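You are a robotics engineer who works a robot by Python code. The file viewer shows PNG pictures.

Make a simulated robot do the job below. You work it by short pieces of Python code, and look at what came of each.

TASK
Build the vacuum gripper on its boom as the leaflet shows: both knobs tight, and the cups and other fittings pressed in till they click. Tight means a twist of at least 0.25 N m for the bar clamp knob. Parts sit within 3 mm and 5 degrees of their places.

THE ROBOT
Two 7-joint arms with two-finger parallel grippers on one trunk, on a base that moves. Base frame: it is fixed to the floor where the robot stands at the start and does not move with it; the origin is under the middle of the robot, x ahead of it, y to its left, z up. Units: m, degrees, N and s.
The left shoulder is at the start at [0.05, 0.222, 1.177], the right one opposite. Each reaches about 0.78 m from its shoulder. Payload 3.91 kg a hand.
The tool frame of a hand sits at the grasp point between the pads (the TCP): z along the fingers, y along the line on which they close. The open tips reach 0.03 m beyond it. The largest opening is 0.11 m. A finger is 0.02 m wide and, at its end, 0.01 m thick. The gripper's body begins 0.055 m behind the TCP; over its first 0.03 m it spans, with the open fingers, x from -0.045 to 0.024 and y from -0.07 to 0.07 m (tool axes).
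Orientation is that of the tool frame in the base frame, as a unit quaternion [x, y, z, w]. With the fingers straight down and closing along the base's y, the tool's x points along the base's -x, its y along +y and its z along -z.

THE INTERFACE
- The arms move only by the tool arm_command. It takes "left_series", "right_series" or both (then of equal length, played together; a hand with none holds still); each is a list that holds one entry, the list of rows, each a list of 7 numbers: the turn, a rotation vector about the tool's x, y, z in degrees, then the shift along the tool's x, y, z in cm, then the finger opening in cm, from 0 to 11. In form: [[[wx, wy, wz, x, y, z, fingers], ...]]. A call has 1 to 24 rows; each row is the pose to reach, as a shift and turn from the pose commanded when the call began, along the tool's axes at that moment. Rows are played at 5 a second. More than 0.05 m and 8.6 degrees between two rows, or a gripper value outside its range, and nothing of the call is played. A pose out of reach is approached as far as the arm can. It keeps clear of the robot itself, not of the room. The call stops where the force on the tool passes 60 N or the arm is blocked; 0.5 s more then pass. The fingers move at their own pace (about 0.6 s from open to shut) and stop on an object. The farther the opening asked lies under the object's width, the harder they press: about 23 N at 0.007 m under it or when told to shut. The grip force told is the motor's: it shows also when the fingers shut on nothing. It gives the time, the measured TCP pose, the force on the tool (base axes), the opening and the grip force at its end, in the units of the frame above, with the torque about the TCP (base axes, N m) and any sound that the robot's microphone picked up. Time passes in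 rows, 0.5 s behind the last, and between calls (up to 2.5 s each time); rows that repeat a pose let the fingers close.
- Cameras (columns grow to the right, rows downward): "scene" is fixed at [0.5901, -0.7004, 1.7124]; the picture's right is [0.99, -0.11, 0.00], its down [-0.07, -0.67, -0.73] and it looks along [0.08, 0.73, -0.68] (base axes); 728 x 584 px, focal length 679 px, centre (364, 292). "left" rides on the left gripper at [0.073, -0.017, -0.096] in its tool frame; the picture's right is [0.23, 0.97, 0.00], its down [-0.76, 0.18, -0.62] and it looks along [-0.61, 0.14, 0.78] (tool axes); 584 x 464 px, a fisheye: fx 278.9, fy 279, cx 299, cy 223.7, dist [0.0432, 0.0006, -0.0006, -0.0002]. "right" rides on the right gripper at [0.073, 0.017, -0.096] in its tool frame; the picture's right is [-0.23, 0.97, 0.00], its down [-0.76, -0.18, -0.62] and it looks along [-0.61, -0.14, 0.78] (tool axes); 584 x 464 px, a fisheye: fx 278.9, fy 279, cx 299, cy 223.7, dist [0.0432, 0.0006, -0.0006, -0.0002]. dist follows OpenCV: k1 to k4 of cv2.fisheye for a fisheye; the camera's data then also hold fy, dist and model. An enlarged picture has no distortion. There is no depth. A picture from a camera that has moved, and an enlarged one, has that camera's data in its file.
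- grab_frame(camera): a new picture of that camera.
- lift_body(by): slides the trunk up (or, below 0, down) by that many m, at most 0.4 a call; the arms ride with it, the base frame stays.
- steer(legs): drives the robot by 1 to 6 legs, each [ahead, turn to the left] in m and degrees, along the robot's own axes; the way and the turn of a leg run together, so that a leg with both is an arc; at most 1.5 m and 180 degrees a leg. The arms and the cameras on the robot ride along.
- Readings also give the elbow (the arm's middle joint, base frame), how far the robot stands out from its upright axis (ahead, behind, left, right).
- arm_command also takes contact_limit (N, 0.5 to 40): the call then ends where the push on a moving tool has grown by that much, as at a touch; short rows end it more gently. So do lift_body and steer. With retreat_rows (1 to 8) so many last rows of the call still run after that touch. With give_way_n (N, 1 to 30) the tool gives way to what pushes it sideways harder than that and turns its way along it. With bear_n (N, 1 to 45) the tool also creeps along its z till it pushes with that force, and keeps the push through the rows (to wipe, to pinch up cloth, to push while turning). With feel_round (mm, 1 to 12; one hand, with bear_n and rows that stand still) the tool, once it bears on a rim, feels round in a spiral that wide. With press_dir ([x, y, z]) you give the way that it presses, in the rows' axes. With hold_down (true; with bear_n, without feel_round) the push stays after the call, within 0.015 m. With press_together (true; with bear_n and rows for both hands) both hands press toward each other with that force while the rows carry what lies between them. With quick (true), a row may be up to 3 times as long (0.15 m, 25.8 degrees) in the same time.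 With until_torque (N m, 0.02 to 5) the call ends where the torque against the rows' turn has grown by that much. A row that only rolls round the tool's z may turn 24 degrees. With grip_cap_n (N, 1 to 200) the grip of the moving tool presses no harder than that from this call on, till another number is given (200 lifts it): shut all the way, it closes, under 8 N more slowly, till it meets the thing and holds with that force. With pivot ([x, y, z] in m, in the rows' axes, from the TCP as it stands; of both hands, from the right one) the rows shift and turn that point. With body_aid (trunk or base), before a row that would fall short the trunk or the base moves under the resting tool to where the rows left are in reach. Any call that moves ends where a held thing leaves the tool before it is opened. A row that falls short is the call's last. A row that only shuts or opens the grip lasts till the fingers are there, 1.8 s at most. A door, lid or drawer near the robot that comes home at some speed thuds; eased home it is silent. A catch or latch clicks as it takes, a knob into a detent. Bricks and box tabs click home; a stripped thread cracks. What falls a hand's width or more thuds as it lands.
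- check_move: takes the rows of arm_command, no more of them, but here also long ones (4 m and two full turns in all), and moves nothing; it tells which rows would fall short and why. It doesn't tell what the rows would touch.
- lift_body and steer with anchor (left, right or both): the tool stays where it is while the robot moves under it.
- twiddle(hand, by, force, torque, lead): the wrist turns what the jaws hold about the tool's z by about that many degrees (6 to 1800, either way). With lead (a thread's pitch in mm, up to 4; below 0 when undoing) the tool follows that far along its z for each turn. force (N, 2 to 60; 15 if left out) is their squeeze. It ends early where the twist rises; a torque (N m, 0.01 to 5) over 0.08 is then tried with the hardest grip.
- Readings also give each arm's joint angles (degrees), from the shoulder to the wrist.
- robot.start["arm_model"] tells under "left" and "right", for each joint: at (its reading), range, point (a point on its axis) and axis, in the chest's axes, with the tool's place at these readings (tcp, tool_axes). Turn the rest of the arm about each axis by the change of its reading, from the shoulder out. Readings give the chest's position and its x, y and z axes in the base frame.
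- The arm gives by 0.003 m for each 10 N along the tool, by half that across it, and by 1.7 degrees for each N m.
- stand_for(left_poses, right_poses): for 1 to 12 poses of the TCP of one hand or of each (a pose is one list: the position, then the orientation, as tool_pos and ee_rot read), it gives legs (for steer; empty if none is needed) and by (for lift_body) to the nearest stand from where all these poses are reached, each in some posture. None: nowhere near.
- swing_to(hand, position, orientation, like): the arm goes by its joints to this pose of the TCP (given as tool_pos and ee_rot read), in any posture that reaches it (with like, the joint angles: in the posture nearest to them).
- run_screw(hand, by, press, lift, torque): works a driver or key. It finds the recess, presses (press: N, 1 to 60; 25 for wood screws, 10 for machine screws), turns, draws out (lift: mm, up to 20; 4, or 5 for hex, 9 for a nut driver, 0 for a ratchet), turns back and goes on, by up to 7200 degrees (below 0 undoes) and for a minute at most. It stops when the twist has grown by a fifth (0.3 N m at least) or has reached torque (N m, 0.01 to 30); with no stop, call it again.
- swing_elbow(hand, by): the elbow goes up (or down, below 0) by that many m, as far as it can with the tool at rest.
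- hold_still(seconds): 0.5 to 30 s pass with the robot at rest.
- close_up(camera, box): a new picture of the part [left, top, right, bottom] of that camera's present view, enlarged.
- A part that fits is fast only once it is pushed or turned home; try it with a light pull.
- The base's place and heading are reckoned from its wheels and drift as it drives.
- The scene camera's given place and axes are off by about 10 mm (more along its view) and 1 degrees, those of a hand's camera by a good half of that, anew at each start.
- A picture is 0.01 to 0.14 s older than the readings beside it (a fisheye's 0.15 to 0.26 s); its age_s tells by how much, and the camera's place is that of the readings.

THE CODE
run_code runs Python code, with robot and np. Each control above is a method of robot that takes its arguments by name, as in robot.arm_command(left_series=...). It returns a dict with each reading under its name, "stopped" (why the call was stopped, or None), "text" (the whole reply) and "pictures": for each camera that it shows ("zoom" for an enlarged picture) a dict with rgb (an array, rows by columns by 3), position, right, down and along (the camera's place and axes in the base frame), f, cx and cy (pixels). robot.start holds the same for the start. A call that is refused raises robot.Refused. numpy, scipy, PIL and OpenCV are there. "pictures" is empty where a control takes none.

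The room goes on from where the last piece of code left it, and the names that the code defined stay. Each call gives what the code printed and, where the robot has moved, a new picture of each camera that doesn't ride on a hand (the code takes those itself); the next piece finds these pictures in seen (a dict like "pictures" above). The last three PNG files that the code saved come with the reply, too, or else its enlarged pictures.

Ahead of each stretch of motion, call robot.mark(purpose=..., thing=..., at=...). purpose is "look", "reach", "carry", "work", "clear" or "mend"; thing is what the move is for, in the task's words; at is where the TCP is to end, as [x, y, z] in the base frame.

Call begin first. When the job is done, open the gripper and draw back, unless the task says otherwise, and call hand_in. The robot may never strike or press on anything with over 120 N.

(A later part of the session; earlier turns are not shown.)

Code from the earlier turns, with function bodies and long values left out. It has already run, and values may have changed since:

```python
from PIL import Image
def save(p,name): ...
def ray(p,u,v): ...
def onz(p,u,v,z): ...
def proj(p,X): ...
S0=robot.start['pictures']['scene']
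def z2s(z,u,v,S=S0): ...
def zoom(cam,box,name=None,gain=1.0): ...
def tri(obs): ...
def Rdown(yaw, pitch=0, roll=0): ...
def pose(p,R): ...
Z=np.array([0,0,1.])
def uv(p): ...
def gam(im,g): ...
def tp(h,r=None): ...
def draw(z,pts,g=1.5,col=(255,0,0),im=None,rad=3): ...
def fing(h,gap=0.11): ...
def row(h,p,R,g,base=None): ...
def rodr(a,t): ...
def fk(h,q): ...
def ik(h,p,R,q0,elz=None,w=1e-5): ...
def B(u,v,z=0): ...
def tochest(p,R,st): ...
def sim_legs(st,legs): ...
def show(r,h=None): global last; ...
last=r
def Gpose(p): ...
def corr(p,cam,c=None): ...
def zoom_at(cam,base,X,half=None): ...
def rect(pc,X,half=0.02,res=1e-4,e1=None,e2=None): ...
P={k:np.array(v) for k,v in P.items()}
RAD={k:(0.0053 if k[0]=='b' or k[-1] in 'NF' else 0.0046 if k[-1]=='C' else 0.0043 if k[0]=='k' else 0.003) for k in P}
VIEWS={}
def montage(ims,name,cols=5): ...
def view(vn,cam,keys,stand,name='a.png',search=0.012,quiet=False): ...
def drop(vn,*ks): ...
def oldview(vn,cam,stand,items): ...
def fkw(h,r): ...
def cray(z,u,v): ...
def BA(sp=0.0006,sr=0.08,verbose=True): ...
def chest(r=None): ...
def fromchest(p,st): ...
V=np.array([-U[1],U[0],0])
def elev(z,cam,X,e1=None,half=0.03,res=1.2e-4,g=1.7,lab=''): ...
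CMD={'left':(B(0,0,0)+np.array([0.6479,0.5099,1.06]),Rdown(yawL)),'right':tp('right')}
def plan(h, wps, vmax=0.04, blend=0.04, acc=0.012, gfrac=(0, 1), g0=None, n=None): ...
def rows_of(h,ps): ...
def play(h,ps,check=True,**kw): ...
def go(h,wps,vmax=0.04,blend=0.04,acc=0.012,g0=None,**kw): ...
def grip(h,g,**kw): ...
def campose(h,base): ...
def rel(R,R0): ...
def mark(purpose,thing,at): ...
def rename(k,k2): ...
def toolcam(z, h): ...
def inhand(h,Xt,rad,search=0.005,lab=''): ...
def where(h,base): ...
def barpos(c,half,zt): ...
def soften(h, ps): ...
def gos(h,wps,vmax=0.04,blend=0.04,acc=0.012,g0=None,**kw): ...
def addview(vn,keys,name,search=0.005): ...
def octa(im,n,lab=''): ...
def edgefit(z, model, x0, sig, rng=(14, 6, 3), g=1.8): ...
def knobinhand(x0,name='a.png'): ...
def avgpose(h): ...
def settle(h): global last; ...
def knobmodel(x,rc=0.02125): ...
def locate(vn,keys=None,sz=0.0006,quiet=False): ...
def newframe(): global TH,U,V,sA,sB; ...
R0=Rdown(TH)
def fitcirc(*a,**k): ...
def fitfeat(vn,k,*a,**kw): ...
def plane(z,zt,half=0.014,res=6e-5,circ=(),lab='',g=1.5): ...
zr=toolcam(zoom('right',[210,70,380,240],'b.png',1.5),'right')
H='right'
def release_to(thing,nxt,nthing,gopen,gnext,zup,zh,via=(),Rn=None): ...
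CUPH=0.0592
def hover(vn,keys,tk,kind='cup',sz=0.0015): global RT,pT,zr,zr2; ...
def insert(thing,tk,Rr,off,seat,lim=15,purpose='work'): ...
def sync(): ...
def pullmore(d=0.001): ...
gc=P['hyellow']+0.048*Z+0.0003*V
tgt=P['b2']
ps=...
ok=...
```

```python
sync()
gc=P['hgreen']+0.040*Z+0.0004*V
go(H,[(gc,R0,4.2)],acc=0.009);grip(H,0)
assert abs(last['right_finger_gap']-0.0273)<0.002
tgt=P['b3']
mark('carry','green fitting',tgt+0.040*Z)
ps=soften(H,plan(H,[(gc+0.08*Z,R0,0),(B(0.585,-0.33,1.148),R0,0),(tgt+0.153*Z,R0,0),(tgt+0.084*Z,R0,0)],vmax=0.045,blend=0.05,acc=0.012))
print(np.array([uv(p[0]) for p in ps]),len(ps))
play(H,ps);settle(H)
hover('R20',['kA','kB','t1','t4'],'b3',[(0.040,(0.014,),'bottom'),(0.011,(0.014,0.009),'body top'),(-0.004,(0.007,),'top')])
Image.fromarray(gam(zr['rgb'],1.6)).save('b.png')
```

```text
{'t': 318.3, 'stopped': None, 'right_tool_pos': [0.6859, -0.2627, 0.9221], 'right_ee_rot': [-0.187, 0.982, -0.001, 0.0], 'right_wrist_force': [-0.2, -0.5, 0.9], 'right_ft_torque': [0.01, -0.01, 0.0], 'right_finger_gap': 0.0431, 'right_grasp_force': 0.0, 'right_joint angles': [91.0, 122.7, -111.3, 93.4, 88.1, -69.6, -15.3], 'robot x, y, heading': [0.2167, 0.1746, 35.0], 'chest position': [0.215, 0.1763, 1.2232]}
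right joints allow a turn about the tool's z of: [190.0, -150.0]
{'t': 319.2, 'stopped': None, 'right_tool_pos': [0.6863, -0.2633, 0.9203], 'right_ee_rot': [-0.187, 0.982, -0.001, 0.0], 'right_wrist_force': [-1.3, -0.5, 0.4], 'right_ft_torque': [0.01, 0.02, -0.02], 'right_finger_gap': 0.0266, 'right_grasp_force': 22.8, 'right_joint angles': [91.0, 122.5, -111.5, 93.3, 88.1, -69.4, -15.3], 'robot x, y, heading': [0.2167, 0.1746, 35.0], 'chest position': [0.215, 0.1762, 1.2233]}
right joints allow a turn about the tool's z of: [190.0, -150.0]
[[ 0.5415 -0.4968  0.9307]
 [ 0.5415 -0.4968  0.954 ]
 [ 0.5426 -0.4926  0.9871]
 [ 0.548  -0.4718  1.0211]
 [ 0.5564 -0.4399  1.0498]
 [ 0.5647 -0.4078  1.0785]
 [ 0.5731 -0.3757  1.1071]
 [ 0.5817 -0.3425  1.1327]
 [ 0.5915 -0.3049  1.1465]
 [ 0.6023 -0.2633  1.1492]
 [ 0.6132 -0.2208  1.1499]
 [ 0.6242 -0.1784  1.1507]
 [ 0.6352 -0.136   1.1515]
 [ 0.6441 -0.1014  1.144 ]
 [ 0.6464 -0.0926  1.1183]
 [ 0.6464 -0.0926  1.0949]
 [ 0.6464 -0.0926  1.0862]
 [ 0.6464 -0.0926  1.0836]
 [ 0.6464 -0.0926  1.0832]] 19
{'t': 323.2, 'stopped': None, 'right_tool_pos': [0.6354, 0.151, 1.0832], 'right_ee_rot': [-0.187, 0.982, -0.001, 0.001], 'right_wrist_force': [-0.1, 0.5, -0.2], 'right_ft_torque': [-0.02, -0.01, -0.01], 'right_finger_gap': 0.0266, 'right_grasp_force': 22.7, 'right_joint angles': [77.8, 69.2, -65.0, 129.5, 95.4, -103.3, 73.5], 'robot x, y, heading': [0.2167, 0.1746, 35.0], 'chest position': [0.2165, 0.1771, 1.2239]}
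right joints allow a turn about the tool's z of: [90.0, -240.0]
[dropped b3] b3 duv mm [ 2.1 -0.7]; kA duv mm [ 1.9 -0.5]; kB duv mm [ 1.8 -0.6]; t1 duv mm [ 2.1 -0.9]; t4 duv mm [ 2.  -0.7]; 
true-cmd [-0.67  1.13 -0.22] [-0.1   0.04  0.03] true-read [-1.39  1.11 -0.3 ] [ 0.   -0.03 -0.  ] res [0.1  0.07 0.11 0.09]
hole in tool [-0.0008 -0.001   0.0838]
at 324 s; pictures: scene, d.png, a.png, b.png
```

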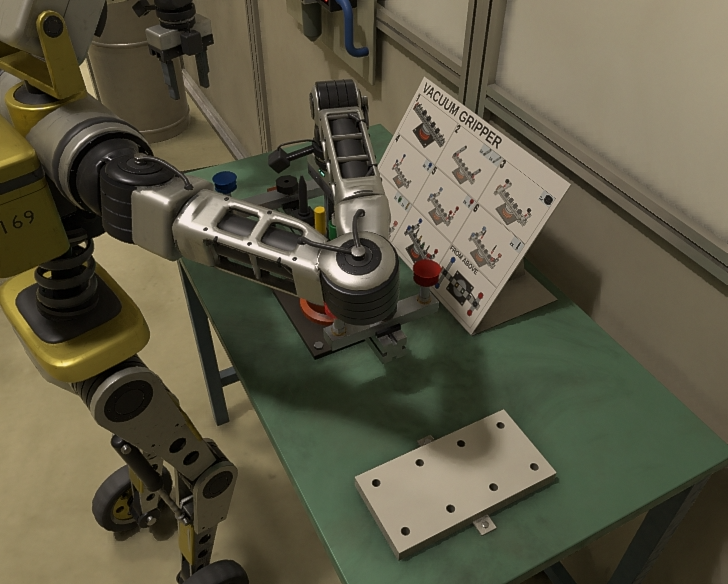

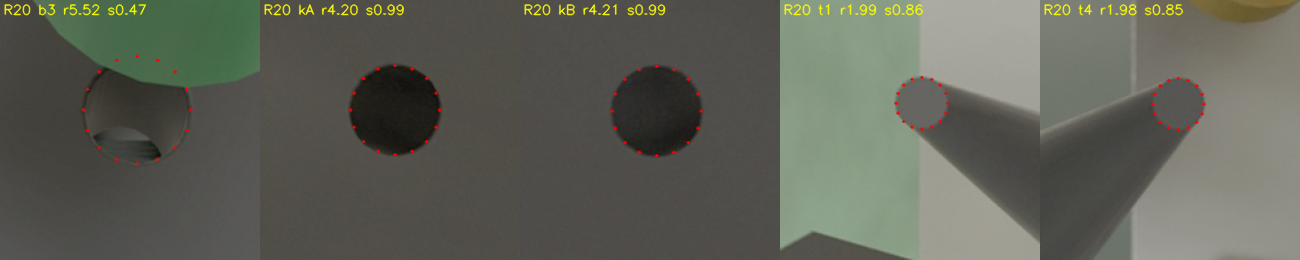

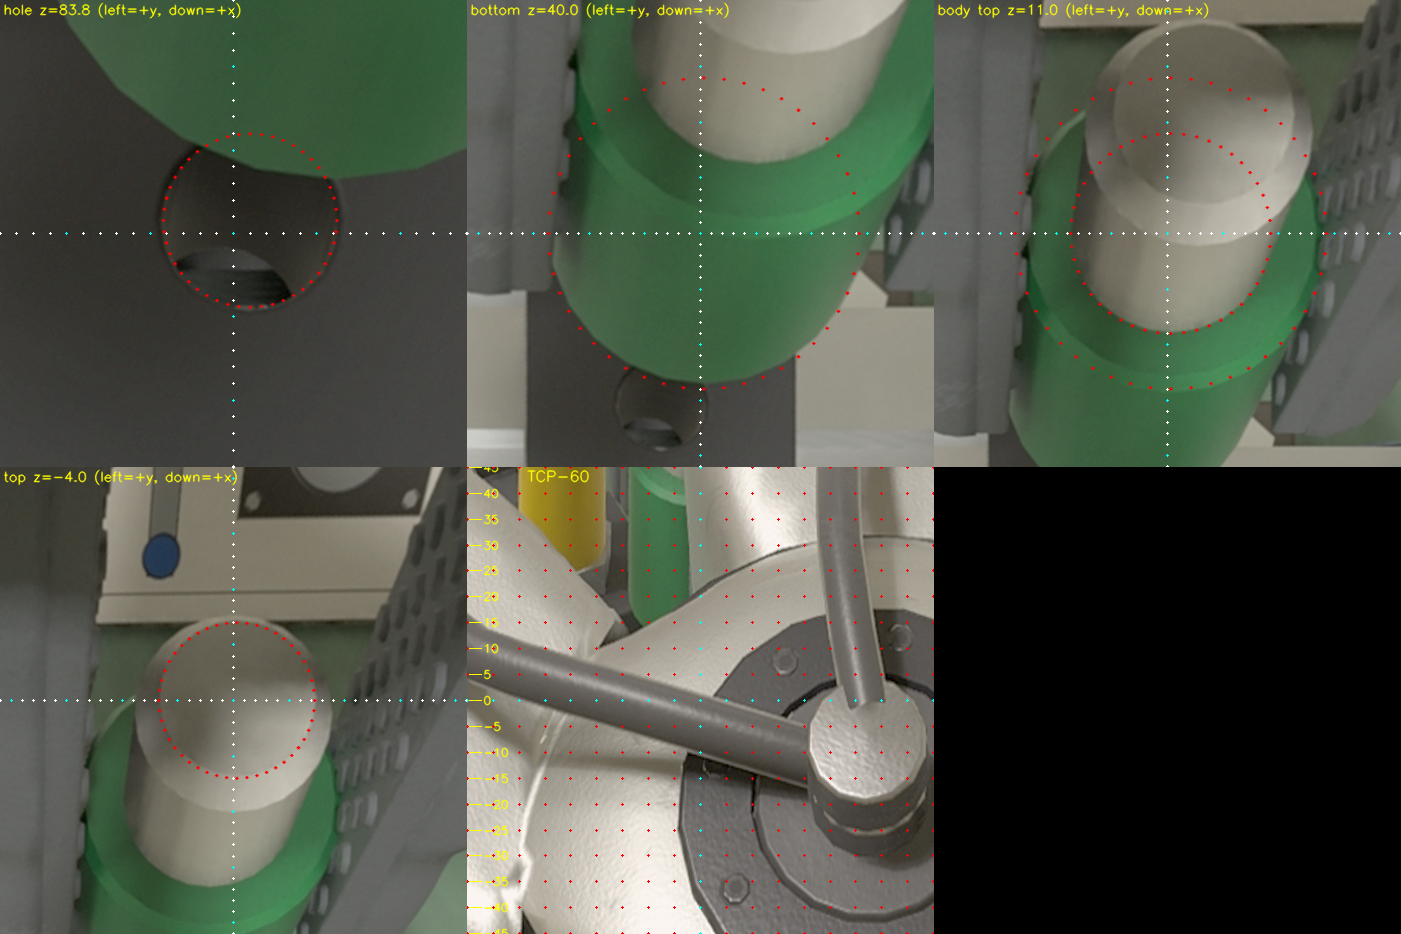

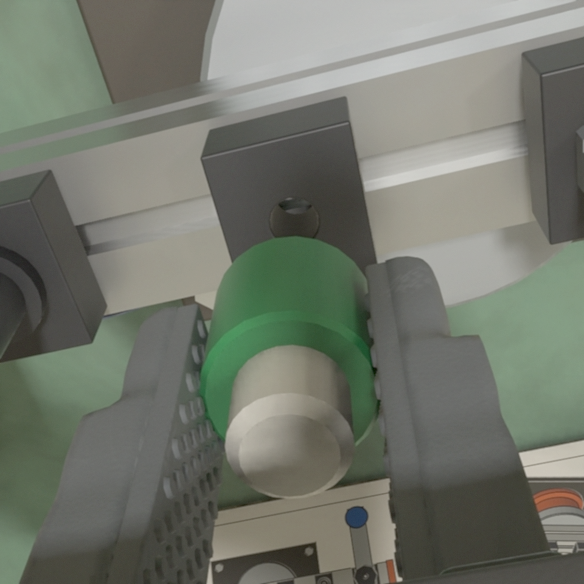

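```python
ok=insert('green fitting','b3',R0,(-0.0002,-0.0005),0.0402)
if not ok and not last['stopped'] and 'pop' not in last['text'] and -3.6<last['right_wrist_force'][2]<-1: ok=pullmore(0.0007)
print(ok)
```

```text
{'t': 327.3, 'stopped': "stopped in row 15 (right hand): the force on the tool changed by as much as was asked; the commanded pose now lies on the row's line, as far along as the tool got", 'right_tool_pos': [0.637, 0.1513, 1.0406], 'right_ee_rot': [-0.187, 0.982, -0.001, 0.0], 'right_wrist_force': [-2.9, 0.4, 1.0], 'right_ft_torque': [0.01, -0.03, -0.03], 'right_finger_gap': 0.0266, 'right_grasp_force': 23.3, 'right_joint angles': [71.5, 70.4, -68.1, 130.1, 88.3, -97.4, 72.0], 'robot x, y, heading': [0.2167, 0.1746, 35.0], 'chest position': [0.216, 0.1771, 1.2237]}
right joints allow a turn about the tool's z of: [100.0, -240.0]
heard: snap
stopped in row 15 (right hand): the force on the tool changed by as much as was asked; the commanded pose now lies on the row's line, as far along as the tool got
>>> above seat mm 0.1 True
{'t': 327.8, 'stopped': None, 'right_tool_pos': [0.6369, 0.1513, 1.0406], 'right_ee_rot': [-0.187, 0.982, -0.001, 0.0], 'right_wrist_force': [-1.2, 0.4, -2.7], 'right_ft_torque': [0.03, -0.01, -0.01], 'right_finger_gap': 0.0266, 'right_grasp_force': 22.6, 'right_joint angles': [71.6, 70.4, -68.0, 130.3, 88.3, -97.5, 72.2], 'robot x, y, heading': [0.2168, 0.1746, 35.0], 'chest position': [0.2167, 0.1771, 1.2238]}
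right joints allow a turn about the tool's z of: [100.0, -240.0]
>>> pull [-1.2, 0.4, -2.7] rose mm 0.0
{'t': 328.1, 'stopped': None, 'right_tool_pos': [0.637, 0.1513, 1.0406], 'right_ee_rot': [-0.187, 0.982, -0.001, 0.0], 'right_wrist_force': [0.1, 0.9, -6.9], 'right_ft_torque': [0.02, -0.04, -0.01], 'right_finger_gap': 0.0266, 'right_grasp_force': 23.1, 'right_joint angles': [71.6, 70.4, -68.0, 130.3, 88.3, -97.5, 72.2], 'robot x, y, heading': [0.2167, 0.1746, 35.0], 'chest position': [0.2167, 0.1771, 1.2238]}
right joints allow a turn about the tool's z of: [100.0, -240.0]
>>> pull [0.1, 0.9, -6.9] rose mm 0.0
True
at 328 s; pictures: scene, b.png
```

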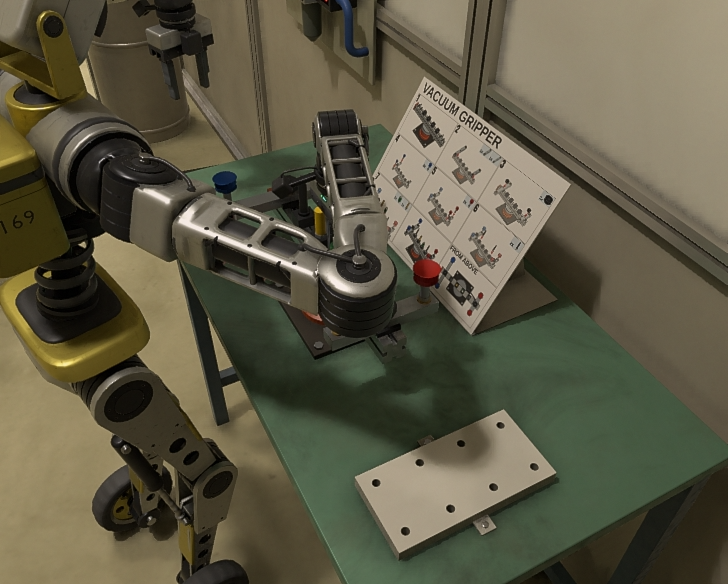

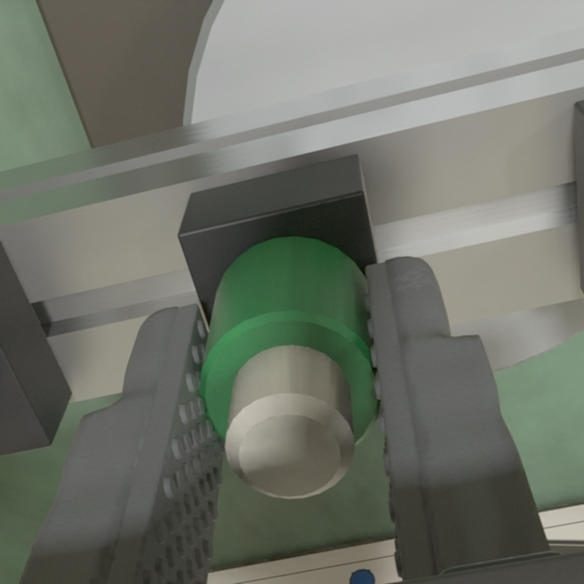

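```python
c0=CMD[H][0].copy();up=c0.copy();up[2]=1.14;end=B(0.535,-0.48,1.03)
mark('clear','green fitting',end)
grip(H,4.2)
gos(H,[(up,R0,4.2),(B(0.565,-0.30,1.125),R0,7.0),(end,R0,9.0)],vmax=0.045,blend=0.045,acc=0.014)
P['cAN']=P['AN']+CUPH*Z;P['cBN']=P['BN']+CUPH*Z;P['cBF']=P['BF']+CUPH*Z
for k in('cAN','cBN','cBF'):RAD[k]=0.0205
P['yT']=P['b2']+(P['yellow'][2]-0.879)*Z;RAD['yT']=0.0085;P['gT']=P['b3']+(P['green'][2]-0.879)*Z;RAD['gT']=0.007
view('SF','scene',['cAN','cAF','cBN','cBF','kA','kB','t1','yT','gT','t4'],3,'a.png',0.004)
zoom('scene',[195,130,465,370],'b.png',1.5);zoom('scene',[300,225,460,365],'c.png',1.7);
```

```text
{'t': 329.1, 'stopped': None, 'right_tool_pos': [0.6371, 0.1513, 1.0407], 'right_ee_rot': [-0.187, 0.982, -0.001, 0.0], 'right_wrist_force': [-0.6, 0.6, 0.2], 'right_ft_torque': [0.02, 0.0, 0.0], 'right_finger_gap': 0.0416, 'right_grasp_force': 0.0, 'right_joint angles': [71.5, 70.3, -68.0, 130.2, 88.3, -97.5, 72.1], 'robot x, y, heading': [0.2167, 0.1746, 35.0], 'chest position': [0.2164, 0.1771, 1.2239]}
right joints allow a turn about the tool's z of: [100.0, -240.0]
{'t': 332.4, 'stopped': None, 'right_tool_pos': [0.674, -0.2507, 1.0296], 'right_ee_rot': [-0.186, 0.983, 0.0, 0.0], 'right_wrist_force': [1.1, 0.5, 0.8], 'right_ft_torque': [-0.01, 0.01, 0.0], 'right_finger_gap': 0.0886, 'right_grasp_force': 0.0, 'right_joint angles': [84.1, 128.5, -89.2, 102.0, 92.9, -85.4, -13.0], 'robot x, y, heading': [0.2167, 0.1746, 35.0], 'chest position': [0.2165, 0.177, 1.2239]}
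right joints allow a turn about the tool's z of: [180.0, -160.0]
cAN duv mm [ 0.2 -0.2]; cAF duv mm [-0.1 -0.2]; cBN duv mm [-0.1 -0.4]; cBF duv mm [-0.3 -0.4]; kA duv mm [-0.1  0.1]; kB duv mm [-0.1  0. ]; t1 duv mm [-0.1 -0.3]; yT duv mm [-0.1  0. ]; gT duv mm [0.2 0.7]; t4 duv mm [-0.1 -0.2];
at 332 s; pictures: scene, a.png, b.png, c.png
```

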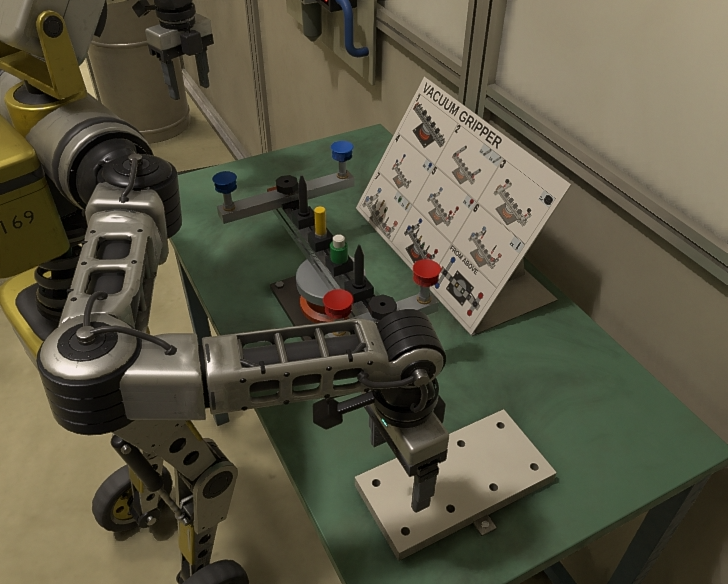

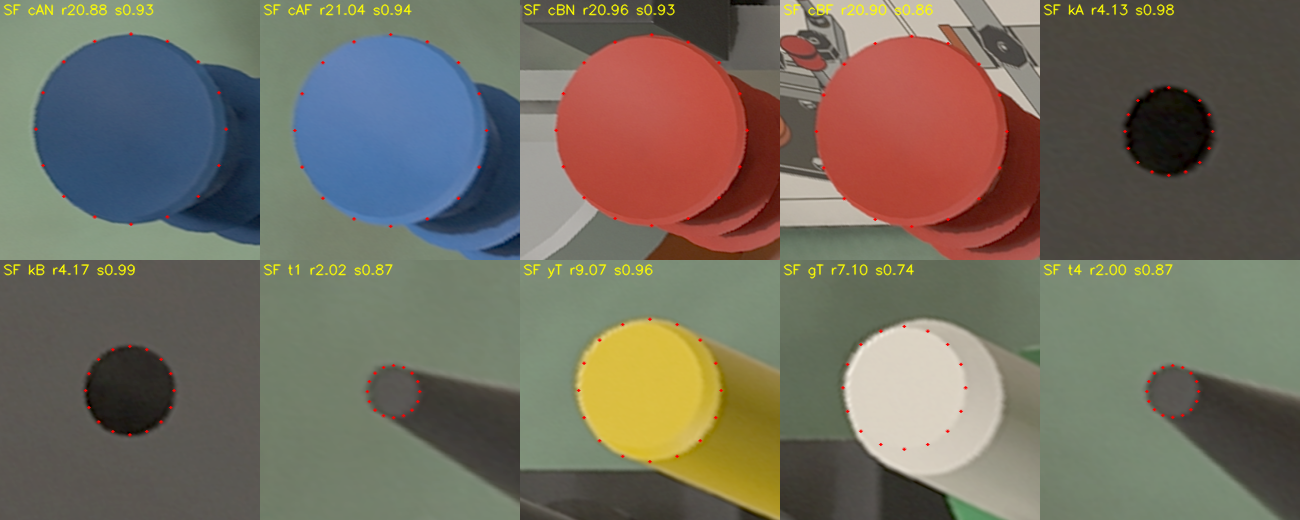

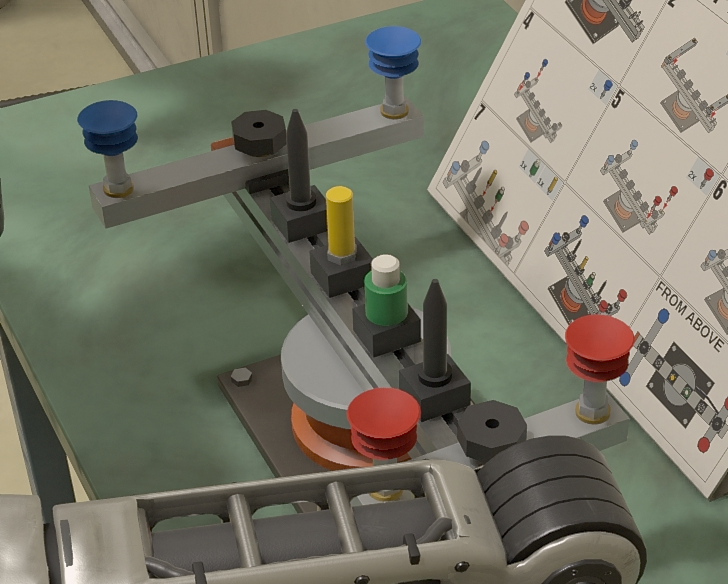

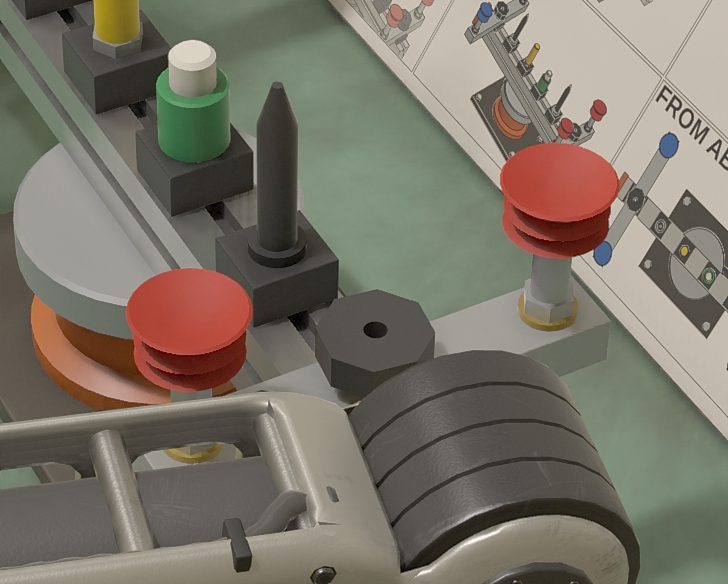

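Request:
hand_in()

```text
Handed in.
```

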